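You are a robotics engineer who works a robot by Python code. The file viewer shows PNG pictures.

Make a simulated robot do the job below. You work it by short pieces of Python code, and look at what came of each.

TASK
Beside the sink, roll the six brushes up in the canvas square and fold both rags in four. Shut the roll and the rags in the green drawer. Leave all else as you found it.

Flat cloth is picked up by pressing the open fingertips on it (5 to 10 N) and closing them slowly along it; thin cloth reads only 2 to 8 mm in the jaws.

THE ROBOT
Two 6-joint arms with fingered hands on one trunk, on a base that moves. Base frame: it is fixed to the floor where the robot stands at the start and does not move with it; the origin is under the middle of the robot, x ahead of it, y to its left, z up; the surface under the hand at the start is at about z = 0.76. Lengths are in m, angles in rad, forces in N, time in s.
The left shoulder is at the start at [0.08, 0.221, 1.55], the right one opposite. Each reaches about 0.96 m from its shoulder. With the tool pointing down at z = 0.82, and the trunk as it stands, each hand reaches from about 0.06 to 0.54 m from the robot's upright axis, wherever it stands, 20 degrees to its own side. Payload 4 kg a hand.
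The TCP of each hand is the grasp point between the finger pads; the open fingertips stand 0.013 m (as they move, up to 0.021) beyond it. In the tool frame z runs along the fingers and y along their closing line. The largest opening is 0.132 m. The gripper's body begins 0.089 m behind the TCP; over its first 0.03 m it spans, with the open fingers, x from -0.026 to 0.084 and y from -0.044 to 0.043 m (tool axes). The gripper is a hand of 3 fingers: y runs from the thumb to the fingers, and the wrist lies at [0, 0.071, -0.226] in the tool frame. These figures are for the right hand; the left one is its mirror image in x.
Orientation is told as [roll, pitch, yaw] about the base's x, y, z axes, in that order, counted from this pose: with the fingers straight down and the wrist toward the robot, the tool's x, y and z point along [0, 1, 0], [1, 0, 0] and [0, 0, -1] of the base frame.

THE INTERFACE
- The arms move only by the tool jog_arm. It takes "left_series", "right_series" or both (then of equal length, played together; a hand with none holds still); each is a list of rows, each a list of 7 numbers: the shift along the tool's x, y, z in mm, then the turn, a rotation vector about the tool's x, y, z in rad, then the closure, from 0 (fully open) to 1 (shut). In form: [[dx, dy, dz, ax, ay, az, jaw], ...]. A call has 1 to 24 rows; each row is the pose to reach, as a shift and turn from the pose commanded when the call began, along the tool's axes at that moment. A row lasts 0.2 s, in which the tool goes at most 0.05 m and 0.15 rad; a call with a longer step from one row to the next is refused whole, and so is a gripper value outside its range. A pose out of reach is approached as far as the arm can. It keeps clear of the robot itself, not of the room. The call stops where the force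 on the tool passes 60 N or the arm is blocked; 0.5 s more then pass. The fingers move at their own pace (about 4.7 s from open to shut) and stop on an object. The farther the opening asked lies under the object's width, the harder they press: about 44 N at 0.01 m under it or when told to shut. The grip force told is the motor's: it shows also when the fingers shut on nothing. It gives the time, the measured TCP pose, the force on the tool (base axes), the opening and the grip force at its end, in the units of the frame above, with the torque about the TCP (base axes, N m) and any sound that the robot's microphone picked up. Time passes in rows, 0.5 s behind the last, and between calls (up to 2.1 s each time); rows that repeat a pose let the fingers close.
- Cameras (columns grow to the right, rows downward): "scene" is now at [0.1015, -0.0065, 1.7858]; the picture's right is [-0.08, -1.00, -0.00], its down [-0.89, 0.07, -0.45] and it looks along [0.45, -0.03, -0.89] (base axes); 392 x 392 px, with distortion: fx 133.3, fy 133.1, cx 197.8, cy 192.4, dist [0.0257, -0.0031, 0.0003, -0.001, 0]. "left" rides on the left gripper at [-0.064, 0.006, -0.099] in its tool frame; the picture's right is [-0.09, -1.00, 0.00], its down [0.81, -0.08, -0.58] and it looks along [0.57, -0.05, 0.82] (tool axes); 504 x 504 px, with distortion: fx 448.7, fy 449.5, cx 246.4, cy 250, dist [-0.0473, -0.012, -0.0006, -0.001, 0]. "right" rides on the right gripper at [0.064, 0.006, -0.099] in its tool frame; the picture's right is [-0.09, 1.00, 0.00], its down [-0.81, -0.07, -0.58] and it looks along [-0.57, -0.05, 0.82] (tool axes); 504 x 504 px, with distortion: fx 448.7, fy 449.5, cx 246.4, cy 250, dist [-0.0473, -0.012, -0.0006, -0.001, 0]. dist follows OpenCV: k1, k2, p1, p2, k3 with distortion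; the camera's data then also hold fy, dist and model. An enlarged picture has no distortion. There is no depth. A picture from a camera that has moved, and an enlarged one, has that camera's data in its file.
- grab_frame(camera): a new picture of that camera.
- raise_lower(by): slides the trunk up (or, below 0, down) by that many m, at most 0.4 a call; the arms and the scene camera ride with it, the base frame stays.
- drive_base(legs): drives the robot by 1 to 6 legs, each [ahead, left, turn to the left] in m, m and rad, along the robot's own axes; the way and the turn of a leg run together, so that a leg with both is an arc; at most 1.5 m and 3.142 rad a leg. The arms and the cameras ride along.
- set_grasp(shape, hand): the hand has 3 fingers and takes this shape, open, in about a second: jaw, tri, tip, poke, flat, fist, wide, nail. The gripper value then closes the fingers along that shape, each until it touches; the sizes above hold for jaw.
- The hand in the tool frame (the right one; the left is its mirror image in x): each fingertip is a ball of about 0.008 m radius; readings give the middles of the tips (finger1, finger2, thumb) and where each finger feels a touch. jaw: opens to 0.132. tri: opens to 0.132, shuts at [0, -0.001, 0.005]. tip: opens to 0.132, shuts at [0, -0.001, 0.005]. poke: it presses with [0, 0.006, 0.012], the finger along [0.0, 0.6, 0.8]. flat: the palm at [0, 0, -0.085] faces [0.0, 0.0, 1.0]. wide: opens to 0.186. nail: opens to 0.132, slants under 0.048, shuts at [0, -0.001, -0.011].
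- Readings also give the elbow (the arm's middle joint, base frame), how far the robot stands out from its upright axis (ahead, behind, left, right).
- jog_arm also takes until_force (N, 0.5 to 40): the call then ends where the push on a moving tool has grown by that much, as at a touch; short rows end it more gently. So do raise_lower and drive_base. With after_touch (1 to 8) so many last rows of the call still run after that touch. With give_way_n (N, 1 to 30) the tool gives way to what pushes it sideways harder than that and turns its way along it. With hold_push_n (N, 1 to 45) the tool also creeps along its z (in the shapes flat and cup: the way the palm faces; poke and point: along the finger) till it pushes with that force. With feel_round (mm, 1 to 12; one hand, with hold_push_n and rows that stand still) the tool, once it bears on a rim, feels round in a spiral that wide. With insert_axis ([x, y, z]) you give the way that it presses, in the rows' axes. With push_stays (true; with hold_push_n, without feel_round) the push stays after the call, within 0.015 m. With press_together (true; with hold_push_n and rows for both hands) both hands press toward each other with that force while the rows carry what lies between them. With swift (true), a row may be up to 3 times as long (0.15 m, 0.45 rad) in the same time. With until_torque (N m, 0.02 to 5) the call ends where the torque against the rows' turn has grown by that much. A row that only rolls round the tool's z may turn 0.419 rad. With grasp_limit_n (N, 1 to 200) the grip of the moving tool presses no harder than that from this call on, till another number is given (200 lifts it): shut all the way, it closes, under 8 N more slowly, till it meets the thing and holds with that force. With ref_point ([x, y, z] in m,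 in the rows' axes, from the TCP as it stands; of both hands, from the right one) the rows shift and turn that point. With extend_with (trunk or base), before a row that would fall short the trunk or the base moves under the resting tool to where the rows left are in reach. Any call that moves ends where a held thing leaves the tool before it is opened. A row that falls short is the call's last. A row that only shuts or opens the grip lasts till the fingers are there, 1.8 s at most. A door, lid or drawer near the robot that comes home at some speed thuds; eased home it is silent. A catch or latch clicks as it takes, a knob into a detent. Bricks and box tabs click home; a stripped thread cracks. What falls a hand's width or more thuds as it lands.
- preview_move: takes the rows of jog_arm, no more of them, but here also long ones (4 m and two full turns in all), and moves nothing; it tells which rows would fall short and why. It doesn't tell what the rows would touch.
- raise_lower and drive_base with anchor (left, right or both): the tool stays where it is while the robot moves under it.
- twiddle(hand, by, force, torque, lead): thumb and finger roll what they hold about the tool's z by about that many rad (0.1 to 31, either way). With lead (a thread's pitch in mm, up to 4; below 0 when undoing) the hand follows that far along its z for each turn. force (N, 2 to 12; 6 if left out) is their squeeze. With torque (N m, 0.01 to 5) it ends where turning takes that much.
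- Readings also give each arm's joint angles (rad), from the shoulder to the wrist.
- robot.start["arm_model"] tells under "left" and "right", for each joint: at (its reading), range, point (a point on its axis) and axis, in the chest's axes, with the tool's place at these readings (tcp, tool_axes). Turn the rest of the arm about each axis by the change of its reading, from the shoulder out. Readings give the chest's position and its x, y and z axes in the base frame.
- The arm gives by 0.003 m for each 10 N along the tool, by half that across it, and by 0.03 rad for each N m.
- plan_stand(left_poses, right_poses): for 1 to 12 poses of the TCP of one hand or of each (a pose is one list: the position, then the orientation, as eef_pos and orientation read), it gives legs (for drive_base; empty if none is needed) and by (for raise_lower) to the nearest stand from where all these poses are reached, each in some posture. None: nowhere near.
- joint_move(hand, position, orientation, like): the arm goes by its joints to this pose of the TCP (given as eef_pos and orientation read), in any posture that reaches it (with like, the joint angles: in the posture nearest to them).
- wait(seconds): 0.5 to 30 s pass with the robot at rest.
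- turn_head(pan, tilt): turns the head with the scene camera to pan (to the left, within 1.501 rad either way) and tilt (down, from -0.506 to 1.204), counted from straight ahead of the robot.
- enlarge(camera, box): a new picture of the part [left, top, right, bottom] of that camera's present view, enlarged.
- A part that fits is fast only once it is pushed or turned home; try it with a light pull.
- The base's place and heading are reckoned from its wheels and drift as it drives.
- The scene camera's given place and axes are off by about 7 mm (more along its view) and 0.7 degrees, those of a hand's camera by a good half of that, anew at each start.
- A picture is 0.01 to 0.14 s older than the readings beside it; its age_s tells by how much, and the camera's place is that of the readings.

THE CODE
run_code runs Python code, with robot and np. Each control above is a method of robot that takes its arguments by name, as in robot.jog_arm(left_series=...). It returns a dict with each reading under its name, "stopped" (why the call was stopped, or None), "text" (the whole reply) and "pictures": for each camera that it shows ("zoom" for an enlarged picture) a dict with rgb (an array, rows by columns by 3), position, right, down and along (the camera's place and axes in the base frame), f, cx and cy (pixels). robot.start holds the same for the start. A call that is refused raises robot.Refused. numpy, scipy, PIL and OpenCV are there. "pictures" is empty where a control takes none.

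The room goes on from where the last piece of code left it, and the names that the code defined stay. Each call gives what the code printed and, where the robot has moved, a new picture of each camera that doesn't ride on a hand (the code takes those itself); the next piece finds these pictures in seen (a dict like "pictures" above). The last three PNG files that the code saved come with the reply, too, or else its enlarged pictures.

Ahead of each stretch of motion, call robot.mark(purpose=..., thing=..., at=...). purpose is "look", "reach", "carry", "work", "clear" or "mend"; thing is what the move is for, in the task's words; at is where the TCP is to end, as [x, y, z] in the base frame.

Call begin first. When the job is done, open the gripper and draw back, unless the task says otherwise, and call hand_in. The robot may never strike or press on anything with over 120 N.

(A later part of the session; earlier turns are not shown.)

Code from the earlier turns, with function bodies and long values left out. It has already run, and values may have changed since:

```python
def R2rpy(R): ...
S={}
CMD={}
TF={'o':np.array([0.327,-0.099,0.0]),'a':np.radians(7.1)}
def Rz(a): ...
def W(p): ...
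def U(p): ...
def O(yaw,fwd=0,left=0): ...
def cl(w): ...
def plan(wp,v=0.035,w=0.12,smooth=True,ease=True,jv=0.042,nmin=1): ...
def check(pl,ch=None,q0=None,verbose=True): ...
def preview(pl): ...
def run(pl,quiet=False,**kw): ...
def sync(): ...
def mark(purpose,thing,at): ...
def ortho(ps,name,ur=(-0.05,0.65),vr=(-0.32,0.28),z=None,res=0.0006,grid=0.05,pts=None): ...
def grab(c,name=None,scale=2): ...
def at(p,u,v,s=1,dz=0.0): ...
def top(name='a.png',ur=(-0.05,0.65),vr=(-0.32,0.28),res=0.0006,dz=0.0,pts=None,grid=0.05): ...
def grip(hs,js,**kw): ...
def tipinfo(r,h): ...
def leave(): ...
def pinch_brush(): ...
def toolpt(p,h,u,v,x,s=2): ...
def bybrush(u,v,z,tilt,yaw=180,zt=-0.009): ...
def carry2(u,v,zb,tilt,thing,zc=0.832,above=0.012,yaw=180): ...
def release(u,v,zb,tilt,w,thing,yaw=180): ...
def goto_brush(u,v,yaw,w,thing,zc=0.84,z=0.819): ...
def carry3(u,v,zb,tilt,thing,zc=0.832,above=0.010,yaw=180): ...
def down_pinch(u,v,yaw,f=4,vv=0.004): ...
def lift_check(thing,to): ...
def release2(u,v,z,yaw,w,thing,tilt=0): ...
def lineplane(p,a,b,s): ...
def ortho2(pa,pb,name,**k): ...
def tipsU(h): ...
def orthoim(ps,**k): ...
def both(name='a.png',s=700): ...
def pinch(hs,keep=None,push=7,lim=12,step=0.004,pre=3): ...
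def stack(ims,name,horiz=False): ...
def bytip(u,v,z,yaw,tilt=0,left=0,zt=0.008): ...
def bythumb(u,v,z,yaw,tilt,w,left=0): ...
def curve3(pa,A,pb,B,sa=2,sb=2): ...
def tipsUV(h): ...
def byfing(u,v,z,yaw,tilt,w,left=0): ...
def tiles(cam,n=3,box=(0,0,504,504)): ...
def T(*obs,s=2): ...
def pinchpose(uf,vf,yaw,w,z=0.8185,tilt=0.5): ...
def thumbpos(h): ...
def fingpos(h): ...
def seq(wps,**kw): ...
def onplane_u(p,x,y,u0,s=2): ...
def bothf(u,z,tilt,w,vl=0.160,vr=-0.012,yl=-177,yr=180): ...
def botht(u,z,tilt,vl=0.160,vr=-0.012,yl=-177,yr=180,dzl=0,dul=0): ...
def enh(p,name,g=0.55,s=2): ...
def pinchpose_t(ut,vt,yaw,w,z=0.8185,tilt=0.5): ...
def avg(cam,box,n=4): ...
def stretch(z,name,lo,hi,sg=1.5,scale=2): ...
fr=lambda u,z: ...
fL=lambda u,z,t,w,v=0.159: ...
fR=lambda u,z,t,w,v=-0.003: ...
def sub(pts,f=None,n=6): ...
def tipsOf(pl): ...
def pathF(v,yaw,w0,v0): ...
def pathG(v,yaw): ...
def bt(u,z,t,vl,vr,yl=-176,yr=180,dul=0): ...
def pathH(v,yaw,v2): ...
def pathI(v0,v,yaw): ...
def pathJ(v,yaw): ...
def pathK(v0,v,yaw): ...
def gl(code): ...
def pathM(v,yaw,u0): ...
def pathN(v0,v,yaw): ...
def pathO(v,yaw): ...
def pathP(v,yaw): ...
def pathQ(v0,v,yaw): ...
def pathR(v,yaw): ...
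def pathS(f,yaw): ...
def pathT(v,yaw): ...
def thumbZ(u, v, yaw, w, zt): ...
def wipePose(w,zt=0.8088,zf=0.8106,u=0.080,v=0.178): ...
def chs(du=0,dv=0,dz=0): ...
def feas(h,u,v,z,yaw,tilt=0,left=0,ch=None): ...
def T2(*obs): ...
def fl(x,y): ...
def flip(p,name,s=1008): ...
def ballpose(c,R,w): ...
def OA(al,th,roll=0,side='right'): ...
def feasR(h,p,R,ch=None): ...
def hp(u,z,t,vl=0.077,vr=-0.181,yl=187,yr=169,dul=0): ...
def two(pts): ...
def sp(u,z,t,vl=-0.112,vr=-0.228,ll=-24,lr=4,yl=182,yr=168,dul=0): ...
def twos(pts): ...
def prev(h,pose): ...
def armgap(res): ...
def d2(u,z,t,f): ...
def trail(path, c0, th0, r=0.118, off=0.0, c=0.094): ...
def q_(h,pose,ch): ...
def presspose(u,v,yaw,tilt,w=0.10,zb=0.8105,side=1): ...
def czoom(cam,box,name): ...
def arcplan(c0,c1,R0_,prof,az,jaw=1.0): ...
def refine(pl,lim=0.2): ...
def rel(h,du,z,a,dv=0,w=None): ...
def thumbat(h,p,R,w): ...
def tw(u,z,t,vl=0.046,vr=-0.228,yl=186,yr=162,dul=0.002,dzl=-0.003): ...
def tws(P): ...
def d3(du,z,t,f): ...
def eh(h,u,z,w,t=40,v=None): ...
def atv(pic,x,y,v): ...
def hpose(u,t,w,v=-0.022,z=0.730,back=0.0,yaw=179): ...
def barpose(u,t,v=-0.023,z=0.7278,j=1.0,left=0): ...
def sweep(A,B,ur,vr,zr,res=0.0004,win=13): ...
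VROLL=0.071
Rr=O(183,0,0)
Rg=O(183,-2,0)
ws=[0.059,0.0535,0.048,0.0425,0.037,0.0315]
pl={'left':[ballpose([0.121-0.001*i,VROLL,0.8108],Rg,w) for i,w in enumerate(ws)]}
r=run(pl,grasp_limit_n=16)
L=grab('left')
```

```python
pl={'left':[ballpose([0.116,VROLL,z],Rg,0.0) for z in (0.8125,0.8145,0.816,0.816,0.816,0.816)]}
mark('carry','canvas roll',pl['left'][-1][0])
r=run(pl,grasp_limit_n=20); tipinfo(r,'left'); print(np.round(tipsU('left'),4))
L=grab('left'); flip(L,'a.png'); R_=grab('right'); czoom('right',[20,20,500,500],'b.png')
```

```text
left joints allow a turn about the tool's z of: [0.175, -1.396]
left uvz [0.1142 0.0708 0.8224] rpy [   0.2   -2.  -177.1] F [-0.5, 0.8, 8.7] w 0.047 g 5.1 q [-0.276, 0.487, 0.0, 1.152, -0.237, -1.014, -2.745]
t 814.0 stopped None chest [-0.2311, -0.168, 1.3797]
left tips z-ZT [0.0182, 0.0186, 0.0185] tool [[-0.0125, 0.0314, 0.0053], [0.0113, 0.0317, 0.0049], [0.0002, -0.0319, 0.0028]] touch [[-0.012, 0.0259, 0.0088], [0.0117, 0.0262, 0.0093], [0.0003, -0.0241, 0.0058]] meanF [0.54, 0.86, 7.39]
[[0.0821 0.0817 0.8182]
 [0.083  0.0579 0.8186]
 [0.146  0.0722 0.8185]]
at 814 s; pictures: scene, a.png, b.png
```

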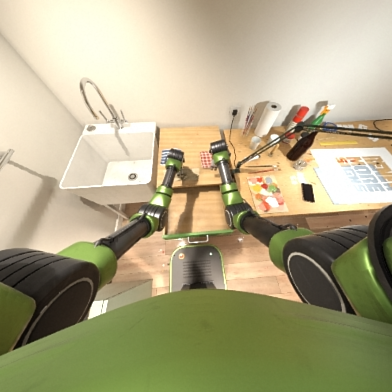

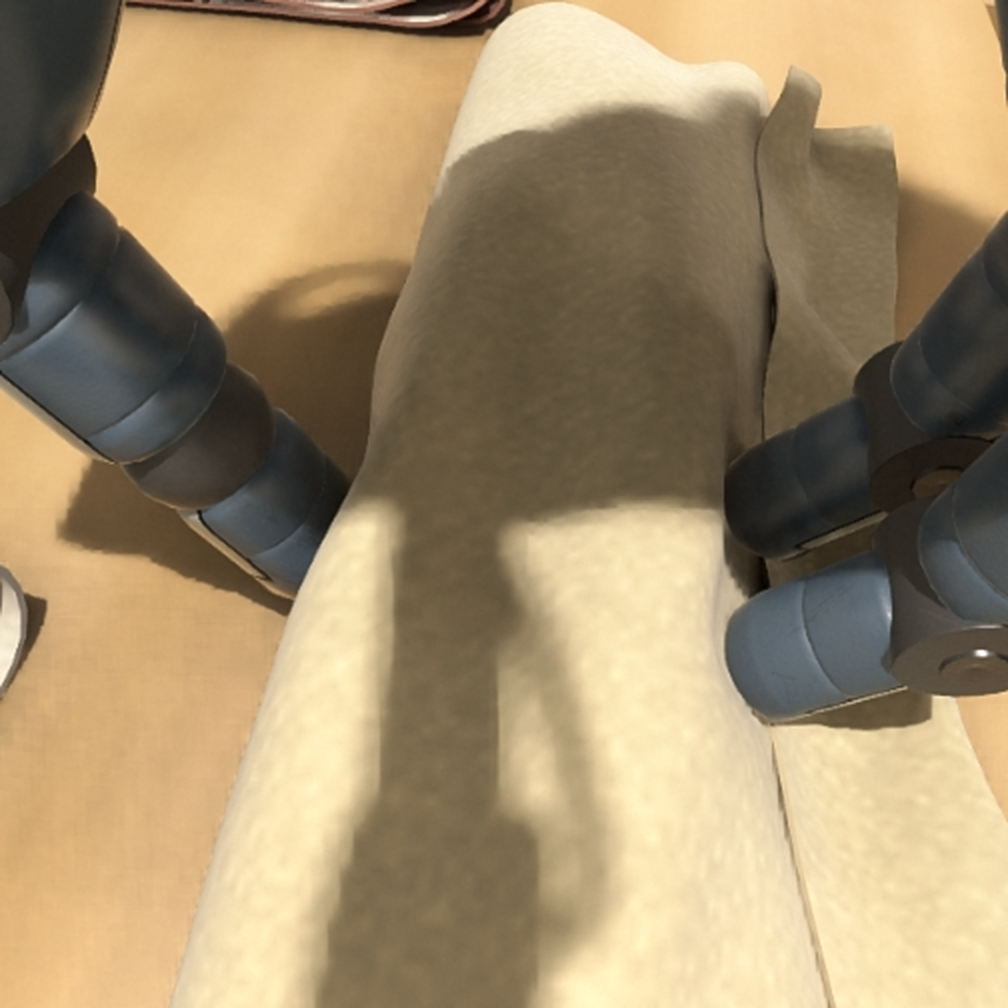

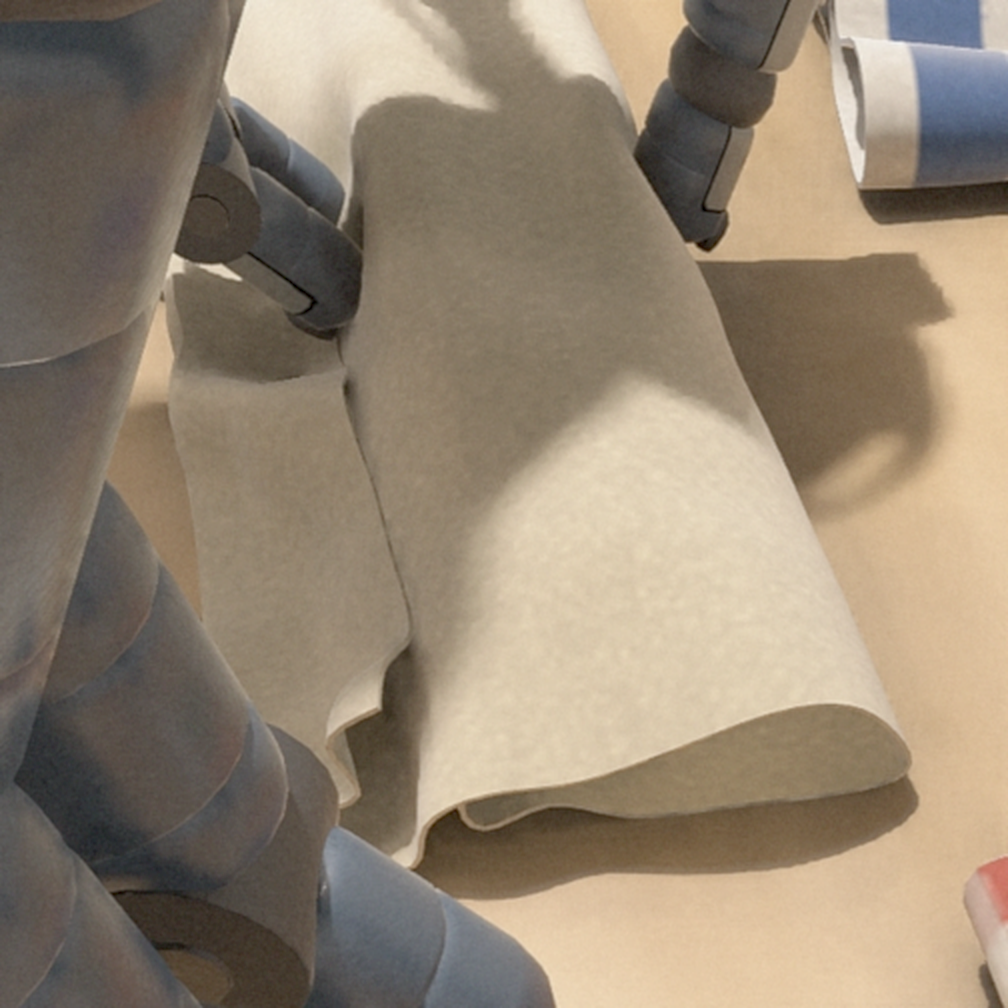

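```python
VRL={'left':0.133,'right':0.008}; YW={'left':183,'right':178}; LN={'left':-4,'right':4}
def rp(h,u,z,w,t=0,v=None): return ballpose([u,VRL[h] if v is None else v,z],O(YW[h],t,LN[h]),w)
wp={'left':[ballpose([0.115,VROLL,0.826],O(183,-1,0),0.064),ballpose([0.115,0.085,0.838],O(183,0,-1),0.076),rp('left',0.115,0.838,0.08,v=0.125),rp('left',0.115,0.828,0.08)],
    'right':[(W([0.12,-0.15,0.886]),O(168,2,0),cl(0.072)),(W([0.118,-0.10,0.885]),O(172,1,2),cl(0.076)),rp('right',0.115,0.862,0.08,v=-0.01),rp('right',0.115,0.828,0.08)]}
pl=refine(plan(wp,v=0.03)); res=check(pl); print(armgap(res)); print(preview(pl)['text'][:100])
# later poses
for (u,z,t) in ((0.05,0.805,10),(0.015,0.805,38),(-0.12,0.77,20),(-0.245,0.705,0)):
    dv=0 if u>0 else -0.09
    print(u,t,[feas(h,u,VRL[h]+dv,z,YW[h],t,LN[h]) for h in VRL])
```

```text
left 20 rows; maxerr 0.0002 bad [] maxdq 0.04 minmargin 0.11 qend [-0.14  0.42  0.    1.27 -0.09 -1.   -2.89] elbow zmin 1.05
right 20 rows; maxerr 0.0000 bad [] maxdq 0.09 minmargin 0.24 qend [-0.39  0.55  0.    1.07 -0.26 -0.96 -2.63] elbow zmin 1.05
min wrist dist 0.151
0.136
every row is in reach
left fingertips at the last pose, as now bent (base frame): [[0.388, 0.05, 0.824], [0.391, 0.026, 0.825], [0.451, 0.049, 0.826]]
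right fingertips at the last pose, as now bent (base frame): [[0.397, -0.096, 0.827], [0.396, -0.072, 0.829], [0.483, -0.076, 0.829]]
every row is in reach
left fingertips at the last pose, as now bent (base frame): [[0.388, 0.05, 0.8
0.05 10 [(0.19, 1.01), (0.53, 1.03)]
0.015 38 [(0.91, 1.0), (1.07, 1.0)]
-0.12 20 [(0.76, 1.01), (0.72, 1.01)]
-0.245 0 [(0.78, 1.02), (0.72, 1.02)]
at 814 s; pictures: scene
```

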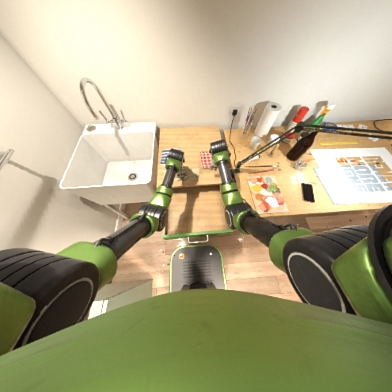

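```python
YW={'left':184.5,'right':177}
wp={'left':[ballpose([0.115,VROLL,0.826],O(183,-1,0),0.064),ballpose([0.115,0.085,0.838],O(183.5,0,-1),0.076),rp('left',0.115,0.838,0.08,v=0.125),rp('left',0.115,0.828,0.08)],
    'right':[(W([0.12,-0.15,0.886]),O(168,2,0),cl(0.072)),(W([0.118,-0.10,0.885]),O(172,1,2),cl(0.076)),rp('right',0.115,0.862,0.08,v=-0.01),rp('right',0.115,0.828,0.08)]}
pl=refine(plan(wp,v=0.03,jv=0.05)); res=check(pl); print(armgap(res))
mark('mend','canvas roll',wp['left'][-1][0])
r=run(pl)
L,R_=grab('left'),grab('right'); flip(L,'a.png'); flip(R_,'b.png'); ortho([L,R_],'c.png',ur=(0.0,0.22),vr=(-0.1,0.25),z=0.808,res=0.0004,grid=0.02)
```

```text
left 18 rows; maxerr 0.0002 bad [] maxdq 0.04 minmargin 0.14 qend [-0.14  0.42  0.    1.27 -0.11 -1.01 -2.86] elbow zmin 1.05
right 18 rows; maxerr 0.0000 bad [] maxdq 0.09 minmargin 0.24 qend [-0.39  0.55  0.    1.07 -0.27 -0.97 -2.6 ] elbow zmin 1.05
min wrist dist 0.148
0.135
left joints allow a turn about the tool's z of: [0.0, -2.094] | right joints allow a turn about the tool's z of: [1.222, -0.175]
left uvz [0.1122 0.1331 0.8293] rpy [   3.9   -0.3 -175.6] F [0.5, 0.7, -0.5] w 0.0787 g 0.0 q [-0.147, 0.403, 0.0, 1.299, -0.115, -1.011, -2.859]
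right uvz [0.1157 0.0078 0.8334] rpy [-3.900e+00 -1.000e-01  1.768e+02] F [0.0, 1.0, -1.0] w 0.0787 g 0.0 q [-0.394, 0.538, 0.0, 1.096, -0.276, -0.983, -2.599]
t 820.1 stopped None chest [-0.2299, -0.1669, 1.3797]
at 820 s; pictures: scene, a.png, b.png, c.png
```

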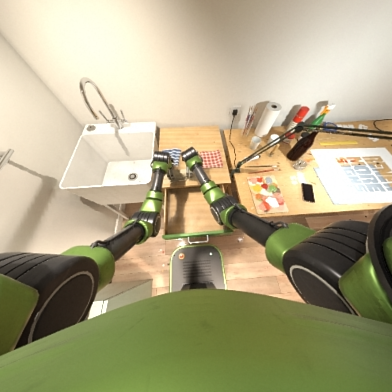

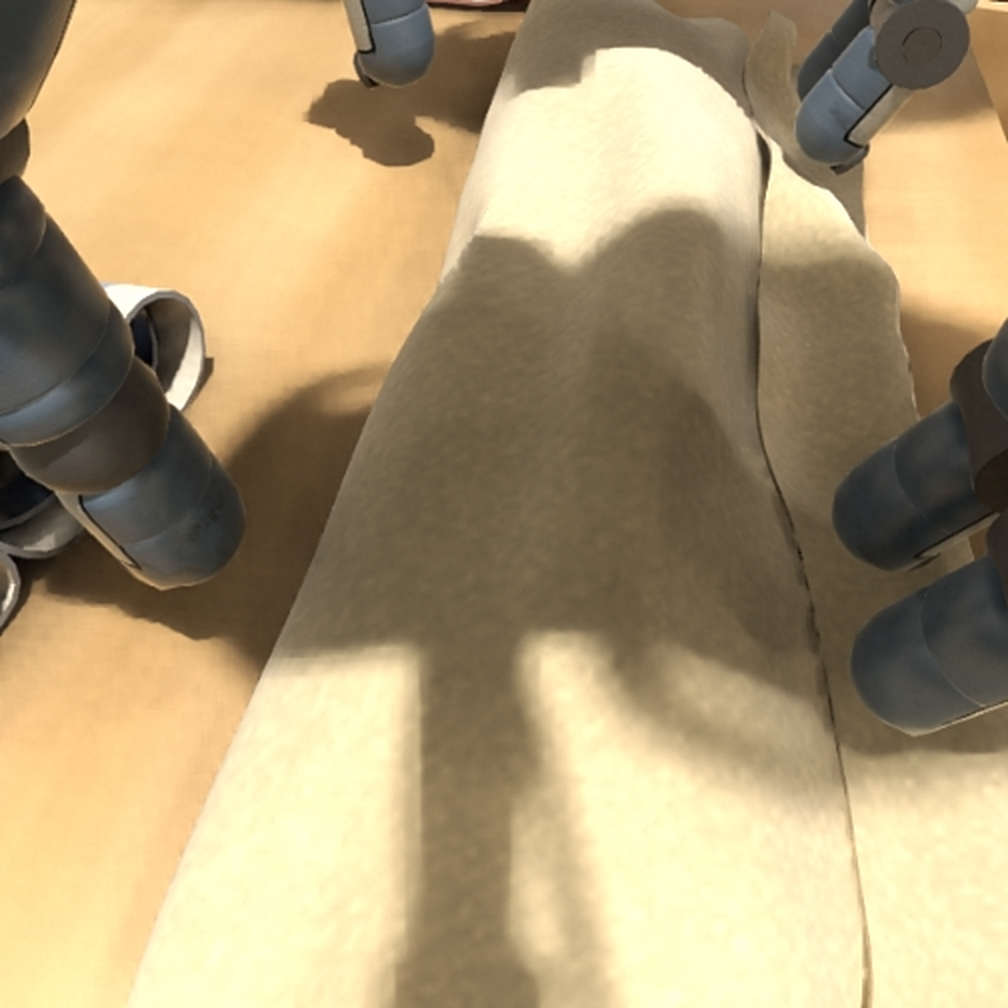

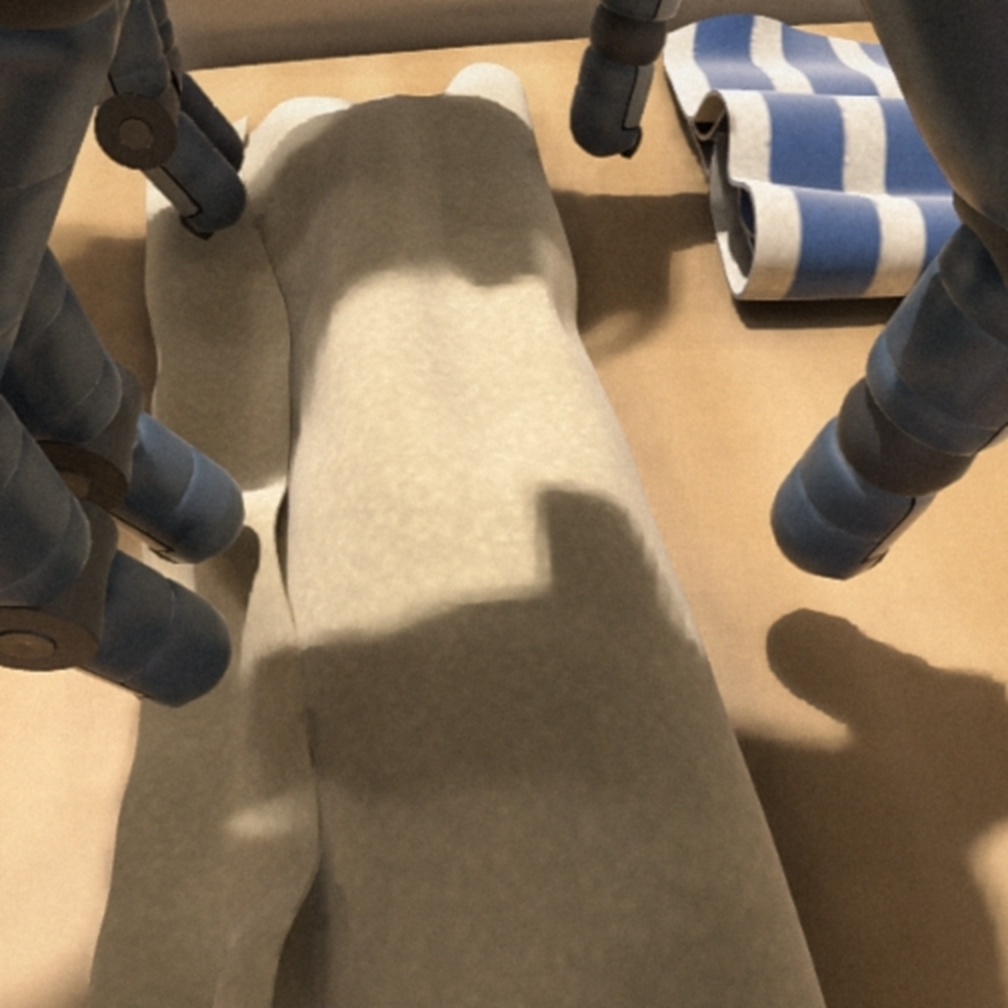

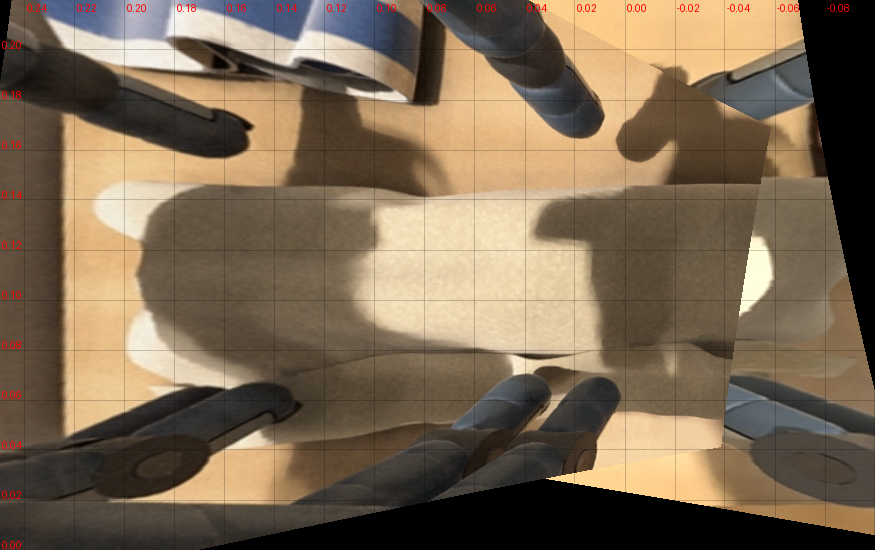

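```python
sync()
UC={'left':0.111,'right':0.114}; WW={'left':0.082,'right':0.076}
wp={h:[rp(h,UC[h],0.815,WW[h],-1),rp(h,UC[h]-0.004,0.8108,WW[h],-1.2),rp(h,UC[h]-0.03,0.8104,WW[h],-1.2),rp(h,UC[h]-0.076,0.8104,WW[h],-1.2)] for h in VRL}
pl=refine(plan(wp,v=0.011)); res=check(pl); print(armgap(res))
mark('carry','canvas roll',wp['left'][-1][0])
r=run(pl,grasp_limit_n=12)
for h in VRL: print(np.round(tipsU(h),4))
L,R_=grab('left'),grab('right'); flip(L,'a.png'); flip(R_,'b.png'); zs=top('c.png',ur=(-0.1,0.2),vr=(-0.12,0.26),res=0.0004,dz=0.0)
```

```text
left 10 rows; maxerr 0.0002 bad [] maxdq 0.05 minmargin 0.15 qend [-0.17  0.21  0.    1.54 -0.12 -1.08 -2.84] elbow zmin 1.02
right 10 rows; maxerr 0.0002 bad [] maxdq 0.05 minmargin 0.40 qend [-0.44  0.34  0.    1.35 -0.28 -1.07 -2.57] elbow zmin 1.04
min wrist dist 0.147
0.134
left joints allow a turn about the tool's z of: [0.0, -1.92] | right joints allow a turn about the tool's z of: [3.142, -0.349]
left uvz [0.0353 0.133  0.8154] rpy [   3.9   -1.3 -175.6] F [0.3, 0.4, 2.2] w 0.0816 g 0.0 q [-0.171, 0.199, 0.0, 1.55, -0.124, -1.079, -2.84]
right uvz [0.0382 0.0065 0.8151] rpy [ -3.9  -1.4 177.3] F [0.2, 1.1, -0.9] w 0.0755 g 0.1 q [-0.443, 0.332, 0.0, 1.367, -0.281, -1.075, -2.58]
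t 822.6 stopped None chest [-0.2309, -0.1671, 1.3797]
[[-0.0142  0.1406  0.811 ]
 [-0.0126  0.1168  0.8125]
 [ 0.0862  0.136   0.8104]]
[[-0.009  -0.0027  0.8101]
 [-0.0068  0.0203  0.8122]
 [ 0.0854  0.0039  0.8096]]
at 823 s; pictures: scene, a.png, b.png, c.png
```

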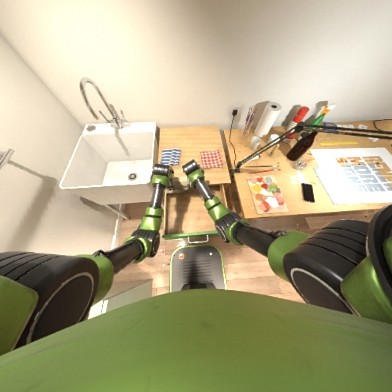

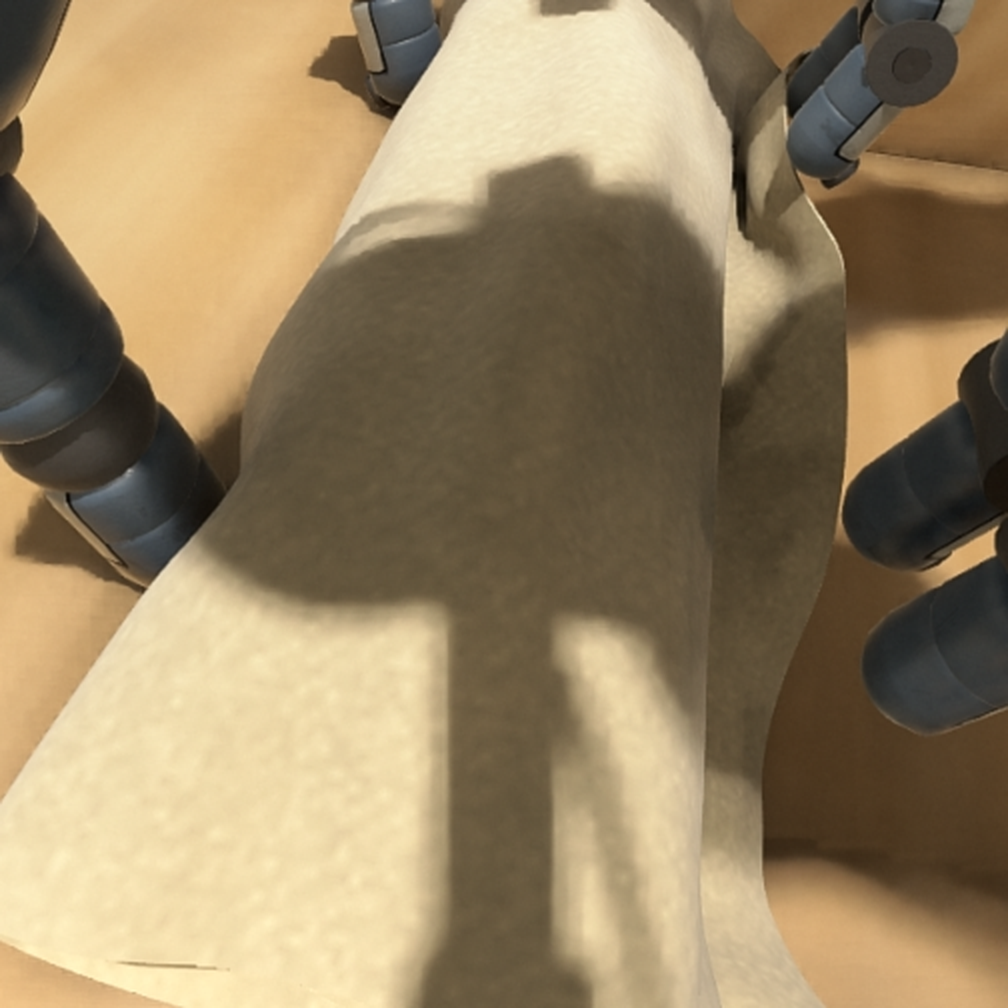

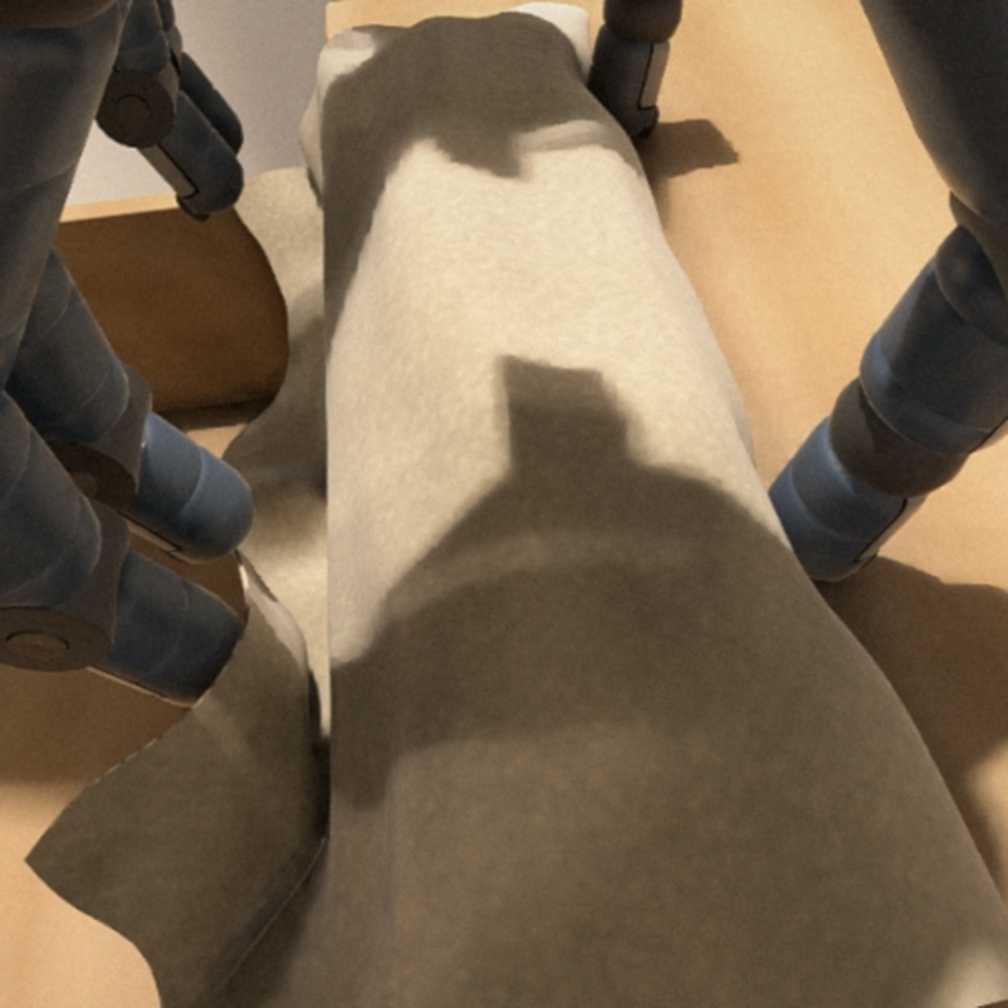

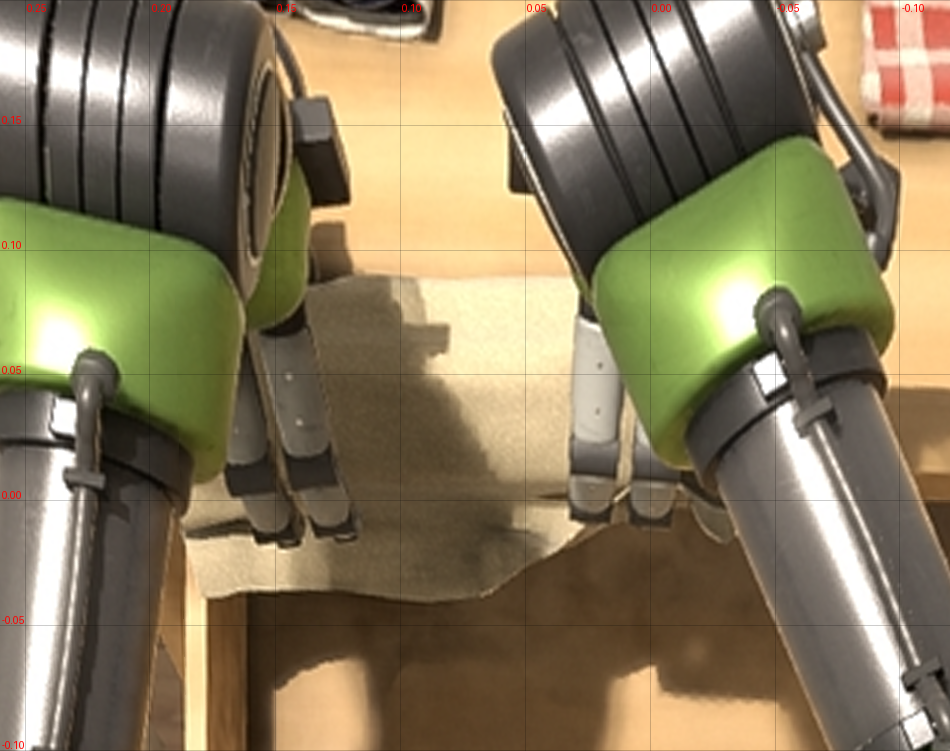

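```python
def ft(h,f,t,v=None):
    """f,t: (u,z) of the mean finger ball and of the thumb ball"""
    d=np.array(t)-np.array(f); dist=np.linalg.norm(d); w=max(dist-0.0168,0.0); tilt=np.degrees(np.arctan2(d[1],d[0]))-np.degrees(0.001/dist)
    R=O(YW[h],tilt,LN[h]); c=(np.array(t)+np.array(f))/2
    return (W([c[0],VRL[h] if v is None else v,c[1]])-R@np.array([0,-0.0004,0.0045]),R,cl(w))
wp={'left':[ft('left',(-0.017,0.806),(0.0855,0.8098)),ft('left',(-0.017,0.796),(0.0855,0.8098))],
    'right':[ft('right',(-0.026,0.812),(0.085,0.8098)),ft('right',(-0.036,0.806),(0.085,0.8098))]}
pl=refine(plan(wp,v=0.012)); res=check(pl); print(armgap(res))
mark('reach','canvas roll',wp['left'][-1][0])
r=run(pl)
for h in VRL: print(np.round(tipsU(h),4))
L,R_=grab('left'),grab('right'); flip(L,'a.png'); flip(R_,'b.png'); zs=top('c.png',ur=(-0.1,0.2),vr=(-0.12,0.26),res=0.0004,dz=0.0)
```

```text
left 7 rows; maxerr 0.0001 bad [] maxdq 0.05 minmargin 0.17 qend [-0.19  0.12  0.    1.59 -0.18 -0.91 -2.79] elbow zmin 1.01
right 7 rows; maxerr 0.0002 bad [] maxdq 0.02 minmargin 0.43 qend [-0.46  0.28  0.    1.42 -0.32 -1.05 -2.54] elbow zmin 1.03
min wrist dist 0.148
0.135
left joints allow a turn about the tool's z of: [0.0, -2.094] | right joints allow a turn about the tool's z of: [2.094, -0.349]
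left uvz [0.0328 0.1333 0.8076] rpy [   4.6    6.8 -175.1] F [0.8, 0.4, 0.2] w 0.0858 g 0.1 q [-0.185, 0.108, 0.0, 1.611, -0.182, -0.915, -2.787]
right uvz [0.024  0.007  0.8127] rpy [ -4.2   1.  177.3] F [-0.3, 1.1, -0.6] w 0.1043 g 0.0 q [-0.464, 0.269, 0.0, 1.438, -0.314, -1.052, -2.55]
t 825.0 stopped None chest [-0.231, -0.167, 1.3797]
[[-0.0172  0.1405  0.795 ]
 [-0.0153  0.1167  0.7969]
 [ 0.0854  0.1374  0.8098]]
[[-0.0367 -0.0021  0.8055]
 [-0.0349  0.0227  0.8074]
 [ 0.0865  0.0038  0.81  ]]
at 825 s; pictures: scene, a.png, b.png, c.png
```

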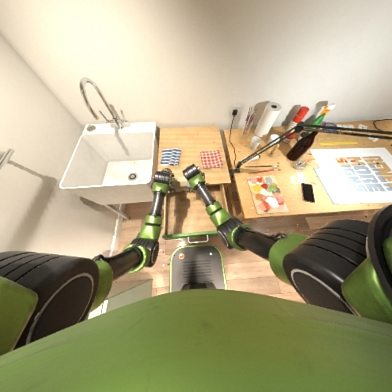

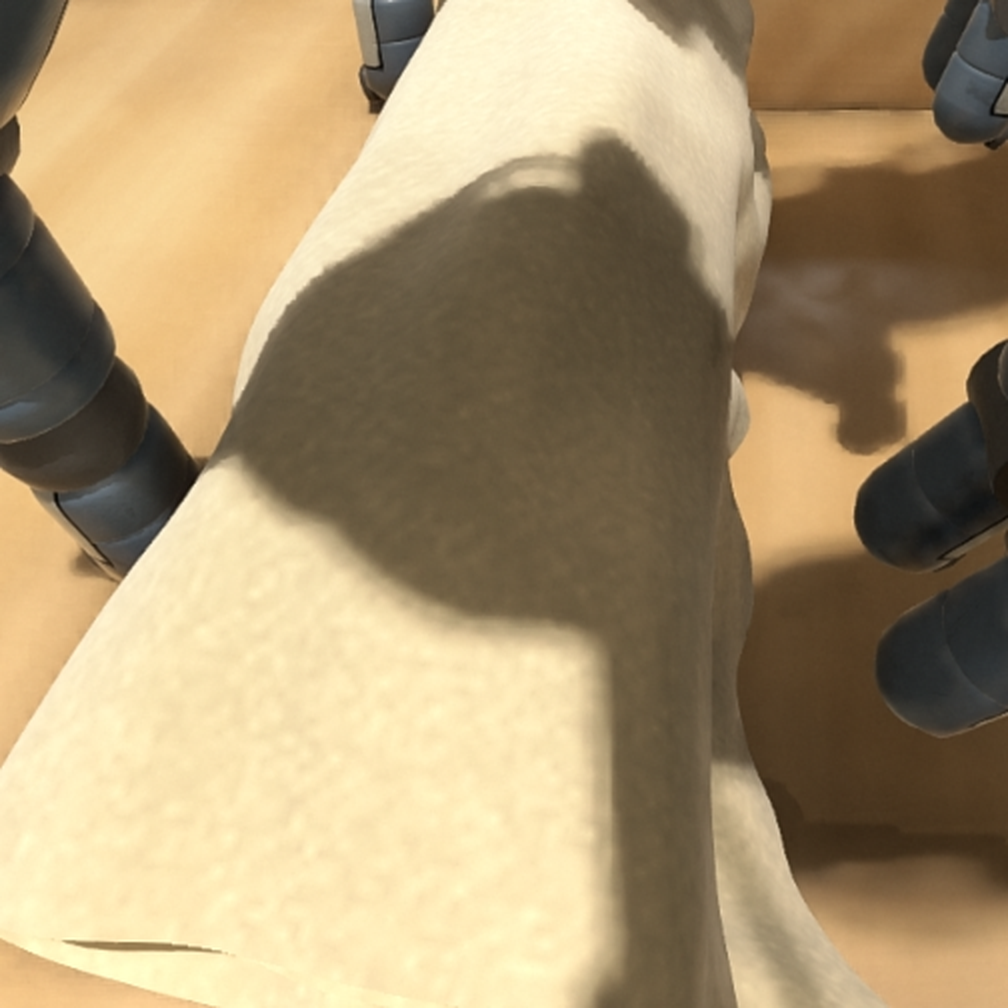

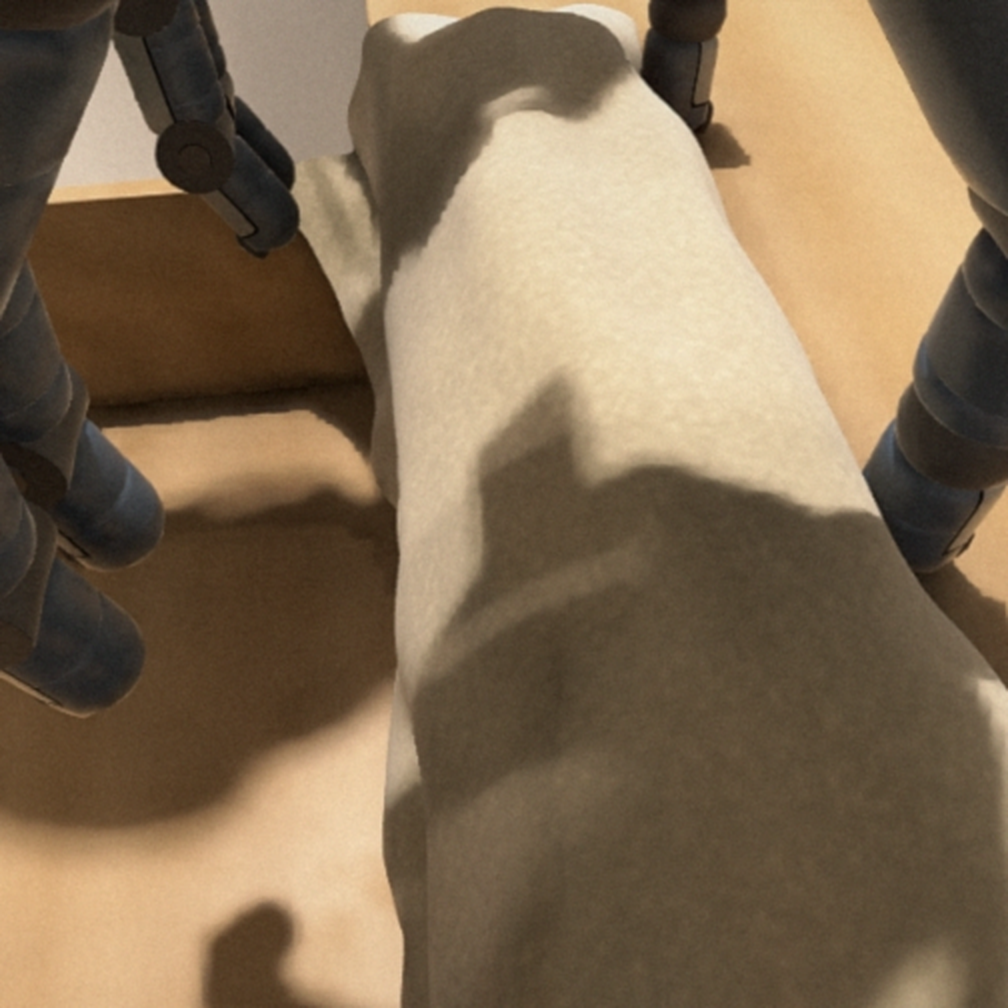

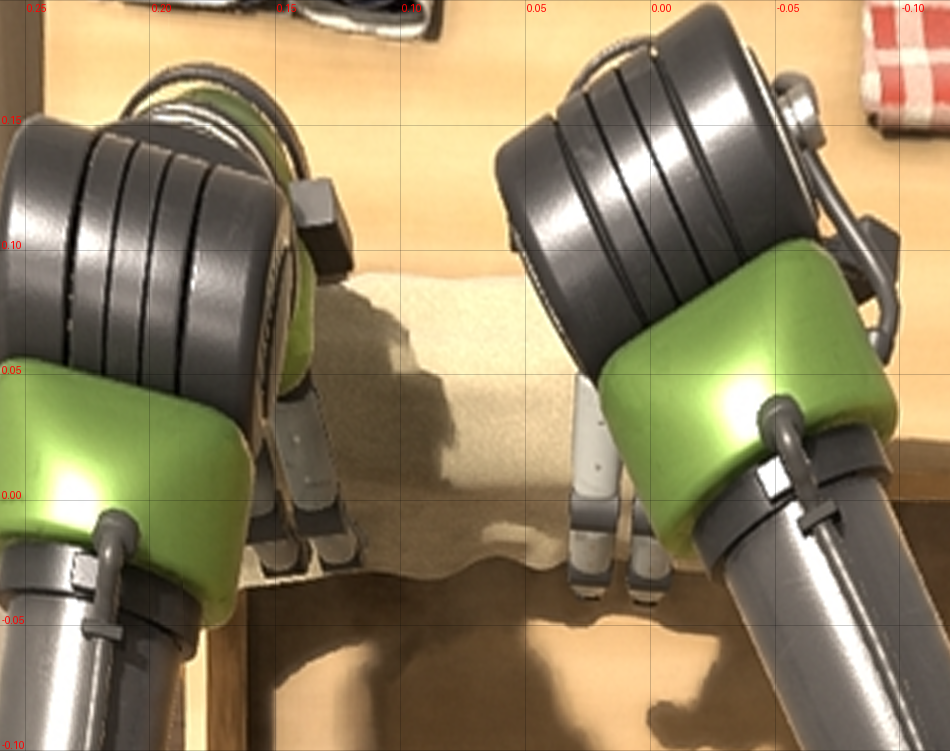

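```python
zt=0.8097
wp={'left':[ft('left',(-0.010,0.792),(0.085,zt)),ft('left',(-0.001,0.7905),(0.084,zt)),ft('left',(0.0,0.790),(0.070,zt)),ft('left',(0.0,0.790),(0.052,zt))],
    'right':[ft('right',(-0.018,0.795),(0.085,zt)),ft('right',(-0.001,0.7905),(0.084,zt)),ft('right',(0.0,0.790),(0.070,zt)),ft('right',(0.0,0.790),(0.052,zt))]}
pl=refine(plan(wp,v=0.012,jv=0.033)); res=check(pl); print(armgap(res)); print([round(R2rpy(Rz(-TF['a'])@w[1])[1]*57.3,1) for w in wp['left']])
mark('reach','canvas roll',wp['left'][-1][0])
r=run(pl,grasp_limit_n=12)
for h in VRL: print(np.round(tipsU(h),4), S.get(h+'_touch'))
L,R_=grab('left'),grab('right'); flip(L,'a.png'); flip(R_,'b.png'); zs=top('c.png',ur=(-0.1,0.2),vr=(-0.12,0.26),res=0.0004,dz=0.0)
```

```text
left 17 rows; maxerr 0.0002 bad [] maxdq 0.02 minmargin 0.22 qend [-0.22 -0.02  0.    1.67 -0.33 -0.65 -2.64] elbow zmin 1.00
right 17 rows; maxerr 0.0002 bad [] maxdq 0.03 minmargin 0.47 qend [-0.53  0.12  0.    1.51 -0.66 -0.76 -2.25] elbow zmin 1.01
min wrist dist 0.146
0.134
[np.float64(9.6), np.float64(11.7), np.float64(14.6), np.float64(19.3)]
left joints allow a turn about the tool's z of: [0.175, -2.443] | right joints allow a turn about the tool's z of: [5.585, -0.349]
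left uvz [0.0236 0.133  0.8054] rpy [   5.7   19.5 -174.7] F [-0.9, 1.6, 3.5] w 0.033 g 4.0 q [-0.215, -0.031, 0.0, 1.684, -0.328, -0.646, -2.651]
right uvz [0.0233 0.007  0.805 ] rpy [ -5.1  19.6 176.1] F [-2.0, 1.3, 2.1] w 0.0326 g 2.5 q [-0.539, 0.11, 0.0, 1.52, -0.665, -0.768, -2.25]
t 829.2 stopped None chest [-0.2327, -0.1675, 1.3797]
[[0.0045 0.1424 0.7943]
 [0.004  0.1188 0.7953]
 [0.0434 0.1346 0.8102]] [None, None, [-0.0047, -0.0213, 0.0124]]
[[ 8.000e-04 -3.200e-03  7.926e-01]
 [ 3.500e-03  2.030e-02  7.942e-01]
 [ 4.430e-02  6.200e-03  8.088e-01]] [None, None, [0.0059, -0.023, 0.0135]]
at 830 s; pictures: scene, a.png, b.png, c.png
```

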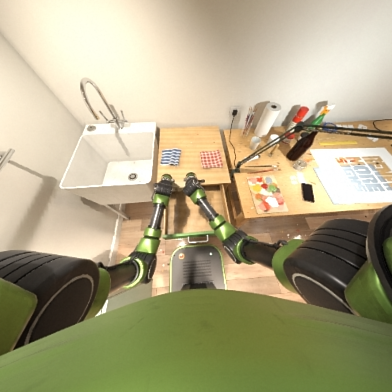

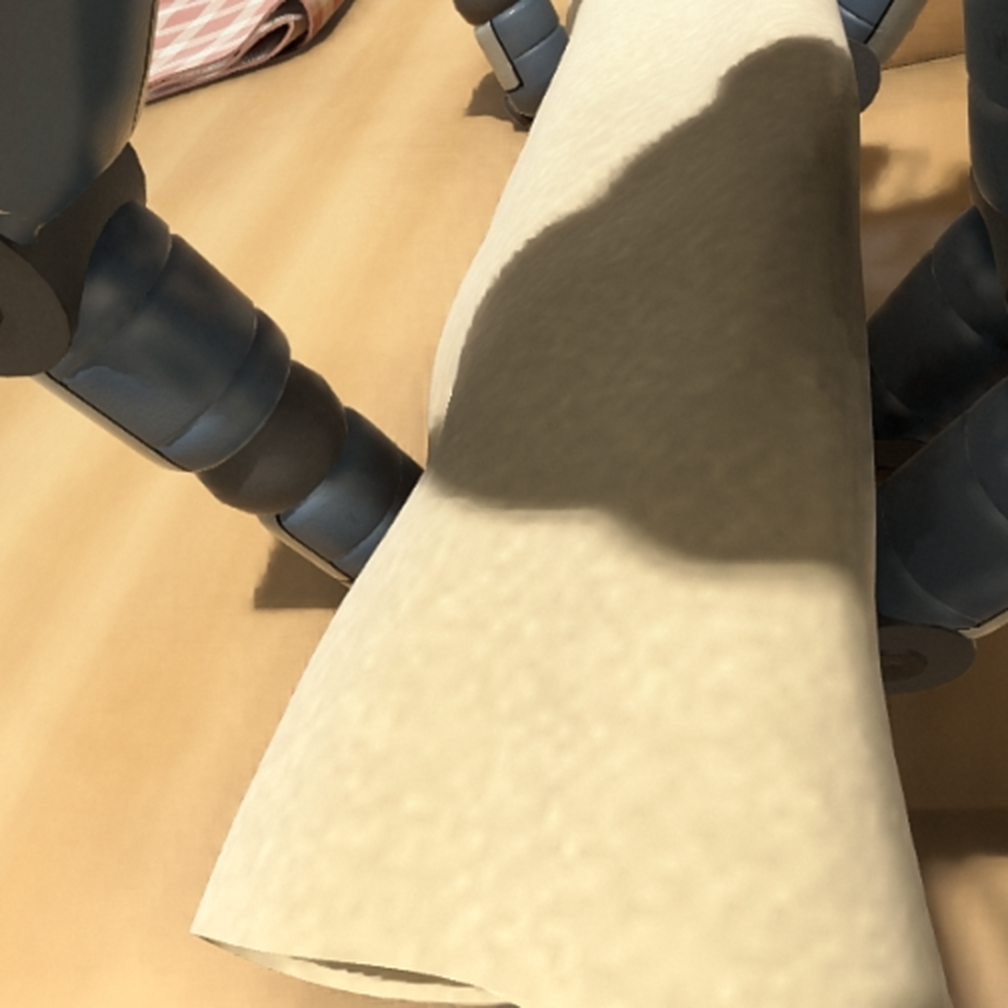

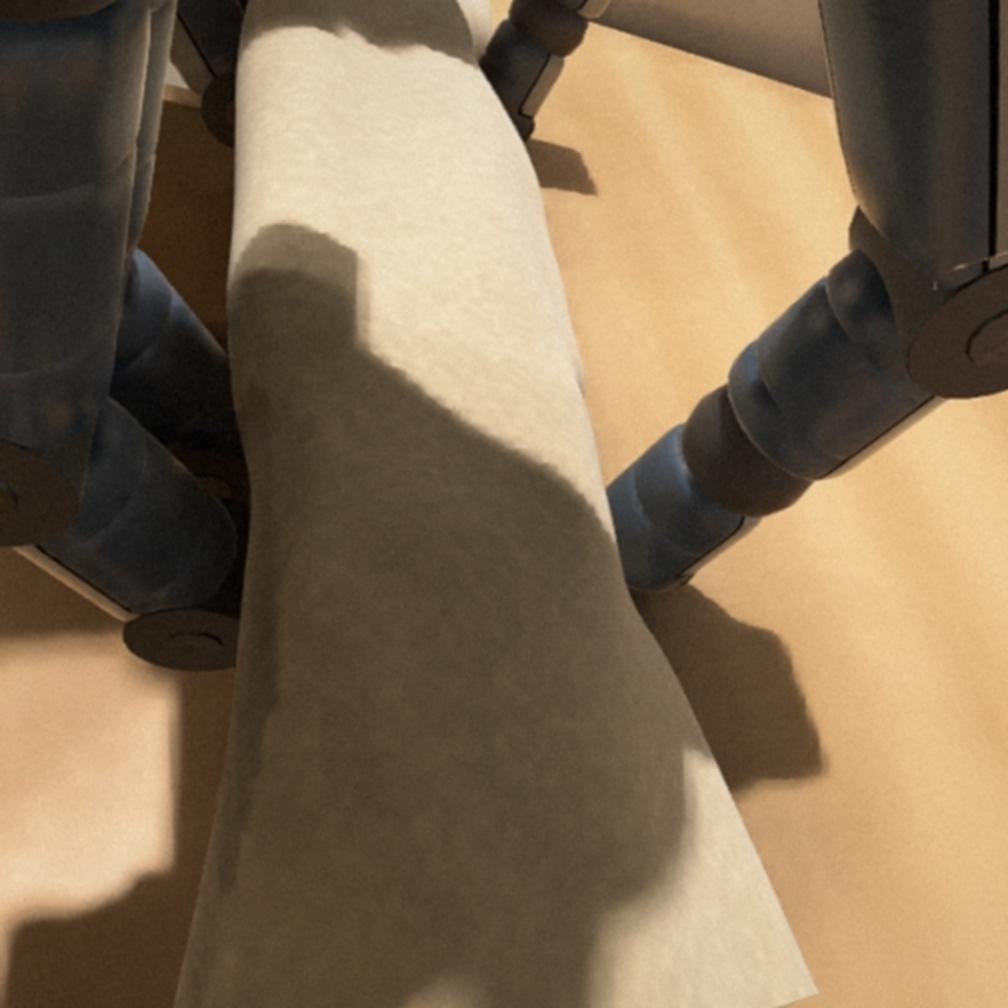

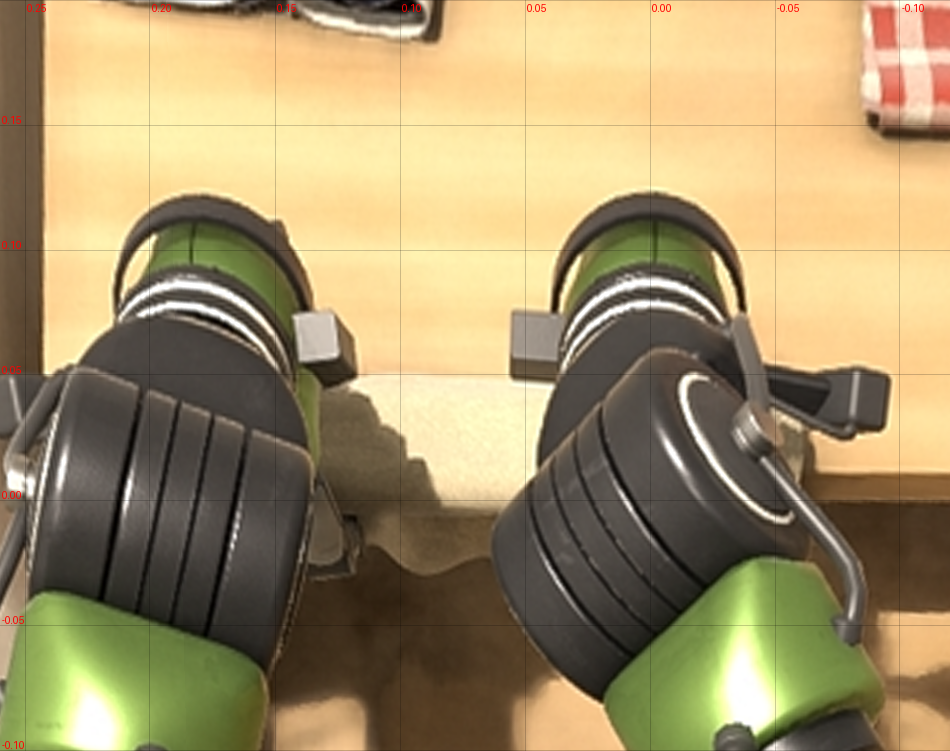

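```python
print({h:S[h+'_fingertips'] for h in VRL},{h:U(CMD[h][0]).round(4) for h in VRL})
wp={h:[rp(h,0.0185,0.8022,0.025,26),rp(h,0.0125,0.8035,0.014,32),rp(h,0.007,0.8065,0.0,35)] for h in VRL}
pl=refine(plan(wp,v=0.01,jv=0.035))
for h in pl: pl[h]=pl[h]+[pl[h][-1]]*2
res=check(pl); print(armgap(res))
mark('reach','canvas roll',wp['left'][-1][0])
r=run(pl,grasp_limit_n=14)
for h in VRL: print(np.round(tipsU(h),4), S.get(h+'_touch'), S[h+'_fingertips'])
L,R_=grab('left'),grab('right'); flip(L,'a.png'); flip(R_,'b.png'); zs=top('c.png',ur=(-0.1,0.2),vr=(-0.12,0.26),res=0.0004,dz=0.0)
```

```text
{'left': [[-0.0115, 0.0209, 0.0033], [0.012, 0.023, 0.0038], [0.0, -0.0203, 0.0021]], 'right': [[0.0121, 0.0246, 0.0033], [-0.0116, 0.023, 0.0043], [-0.0003, -0.0211, 0.0035]]} {'left': array([0.0241, 0.1333, 0.8039]), 'right': array([0.0241, 0.0077, 0.8039])}
left 12 rows; maxerr 0.0002 bad [] maxdq 0.10 minmargin 0.37 qend [-0.26 -0.18  0.    1.71 -0.87 -0.37 -2.12] elbow zmin 1.00
right 12 rows; maxerr 0.0002 bad [] maxdq 0.09 minmargin 0.77 qend [-0.62 -0.02  0.    1.55 -1.17 -0.64 -1.77] elbow zmin 1.00
min wrist dist 0.143
0.133
left joints allow a turn about the tool's z of: [0.0, -5.76] | right joints allow a turn about the tool's z of: [5.411, -0.349]
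left uvz [0.0041 0.1329 0.8104] rpy [   8.1   34.6 -172.8] F [1.0, 1.0, -0.1] w 0.0106 g 6.6 q [-0.264, -0.188, 0.0, 1.724, -0.876, -0.363, -2.101]
right uvz [0.0044 0.0069 0.8102] rpy [ -6.4  34.3 175.2] F [-1.3, 2.9, -0.9] w 0.0141 g 13.9 q [-0.627, -0.023, 0.0, 1.564, -1.161, -0.651, -1.791]
t 832.4 stopped None chest [-0.232, -0.1673, 1.3797]
[[-0.002   0.1432  0.8012]
 [-0.0018  0.119   0.8011]
 [ 0.0131  0.1337  0.8139]] [None, None, [-0.0047, -0.0213, 0.0124]] [[-0.0115, 0.0091, 0.0033], [0.0125, 0.0115, 0.0052], [0.0001, -0.0094, 0.0023]]
[[-0.004  -0.0038  0.799 ]
 [-0.0049  0.0204  0.7988]
 [ 0.0137  0.0063  0.814 ]] [[0.0104, 0.0061, 0.0002], None, [-0.0006, -0.0028, -0.0001]] [[0.0119, 0.0125, 0.0037], [-0.0122, 0.015, 0.005], [0.0001, -0.0099, 0.0021]]
at 834 s; pictures: scene, a.png, b.png, c.png
```

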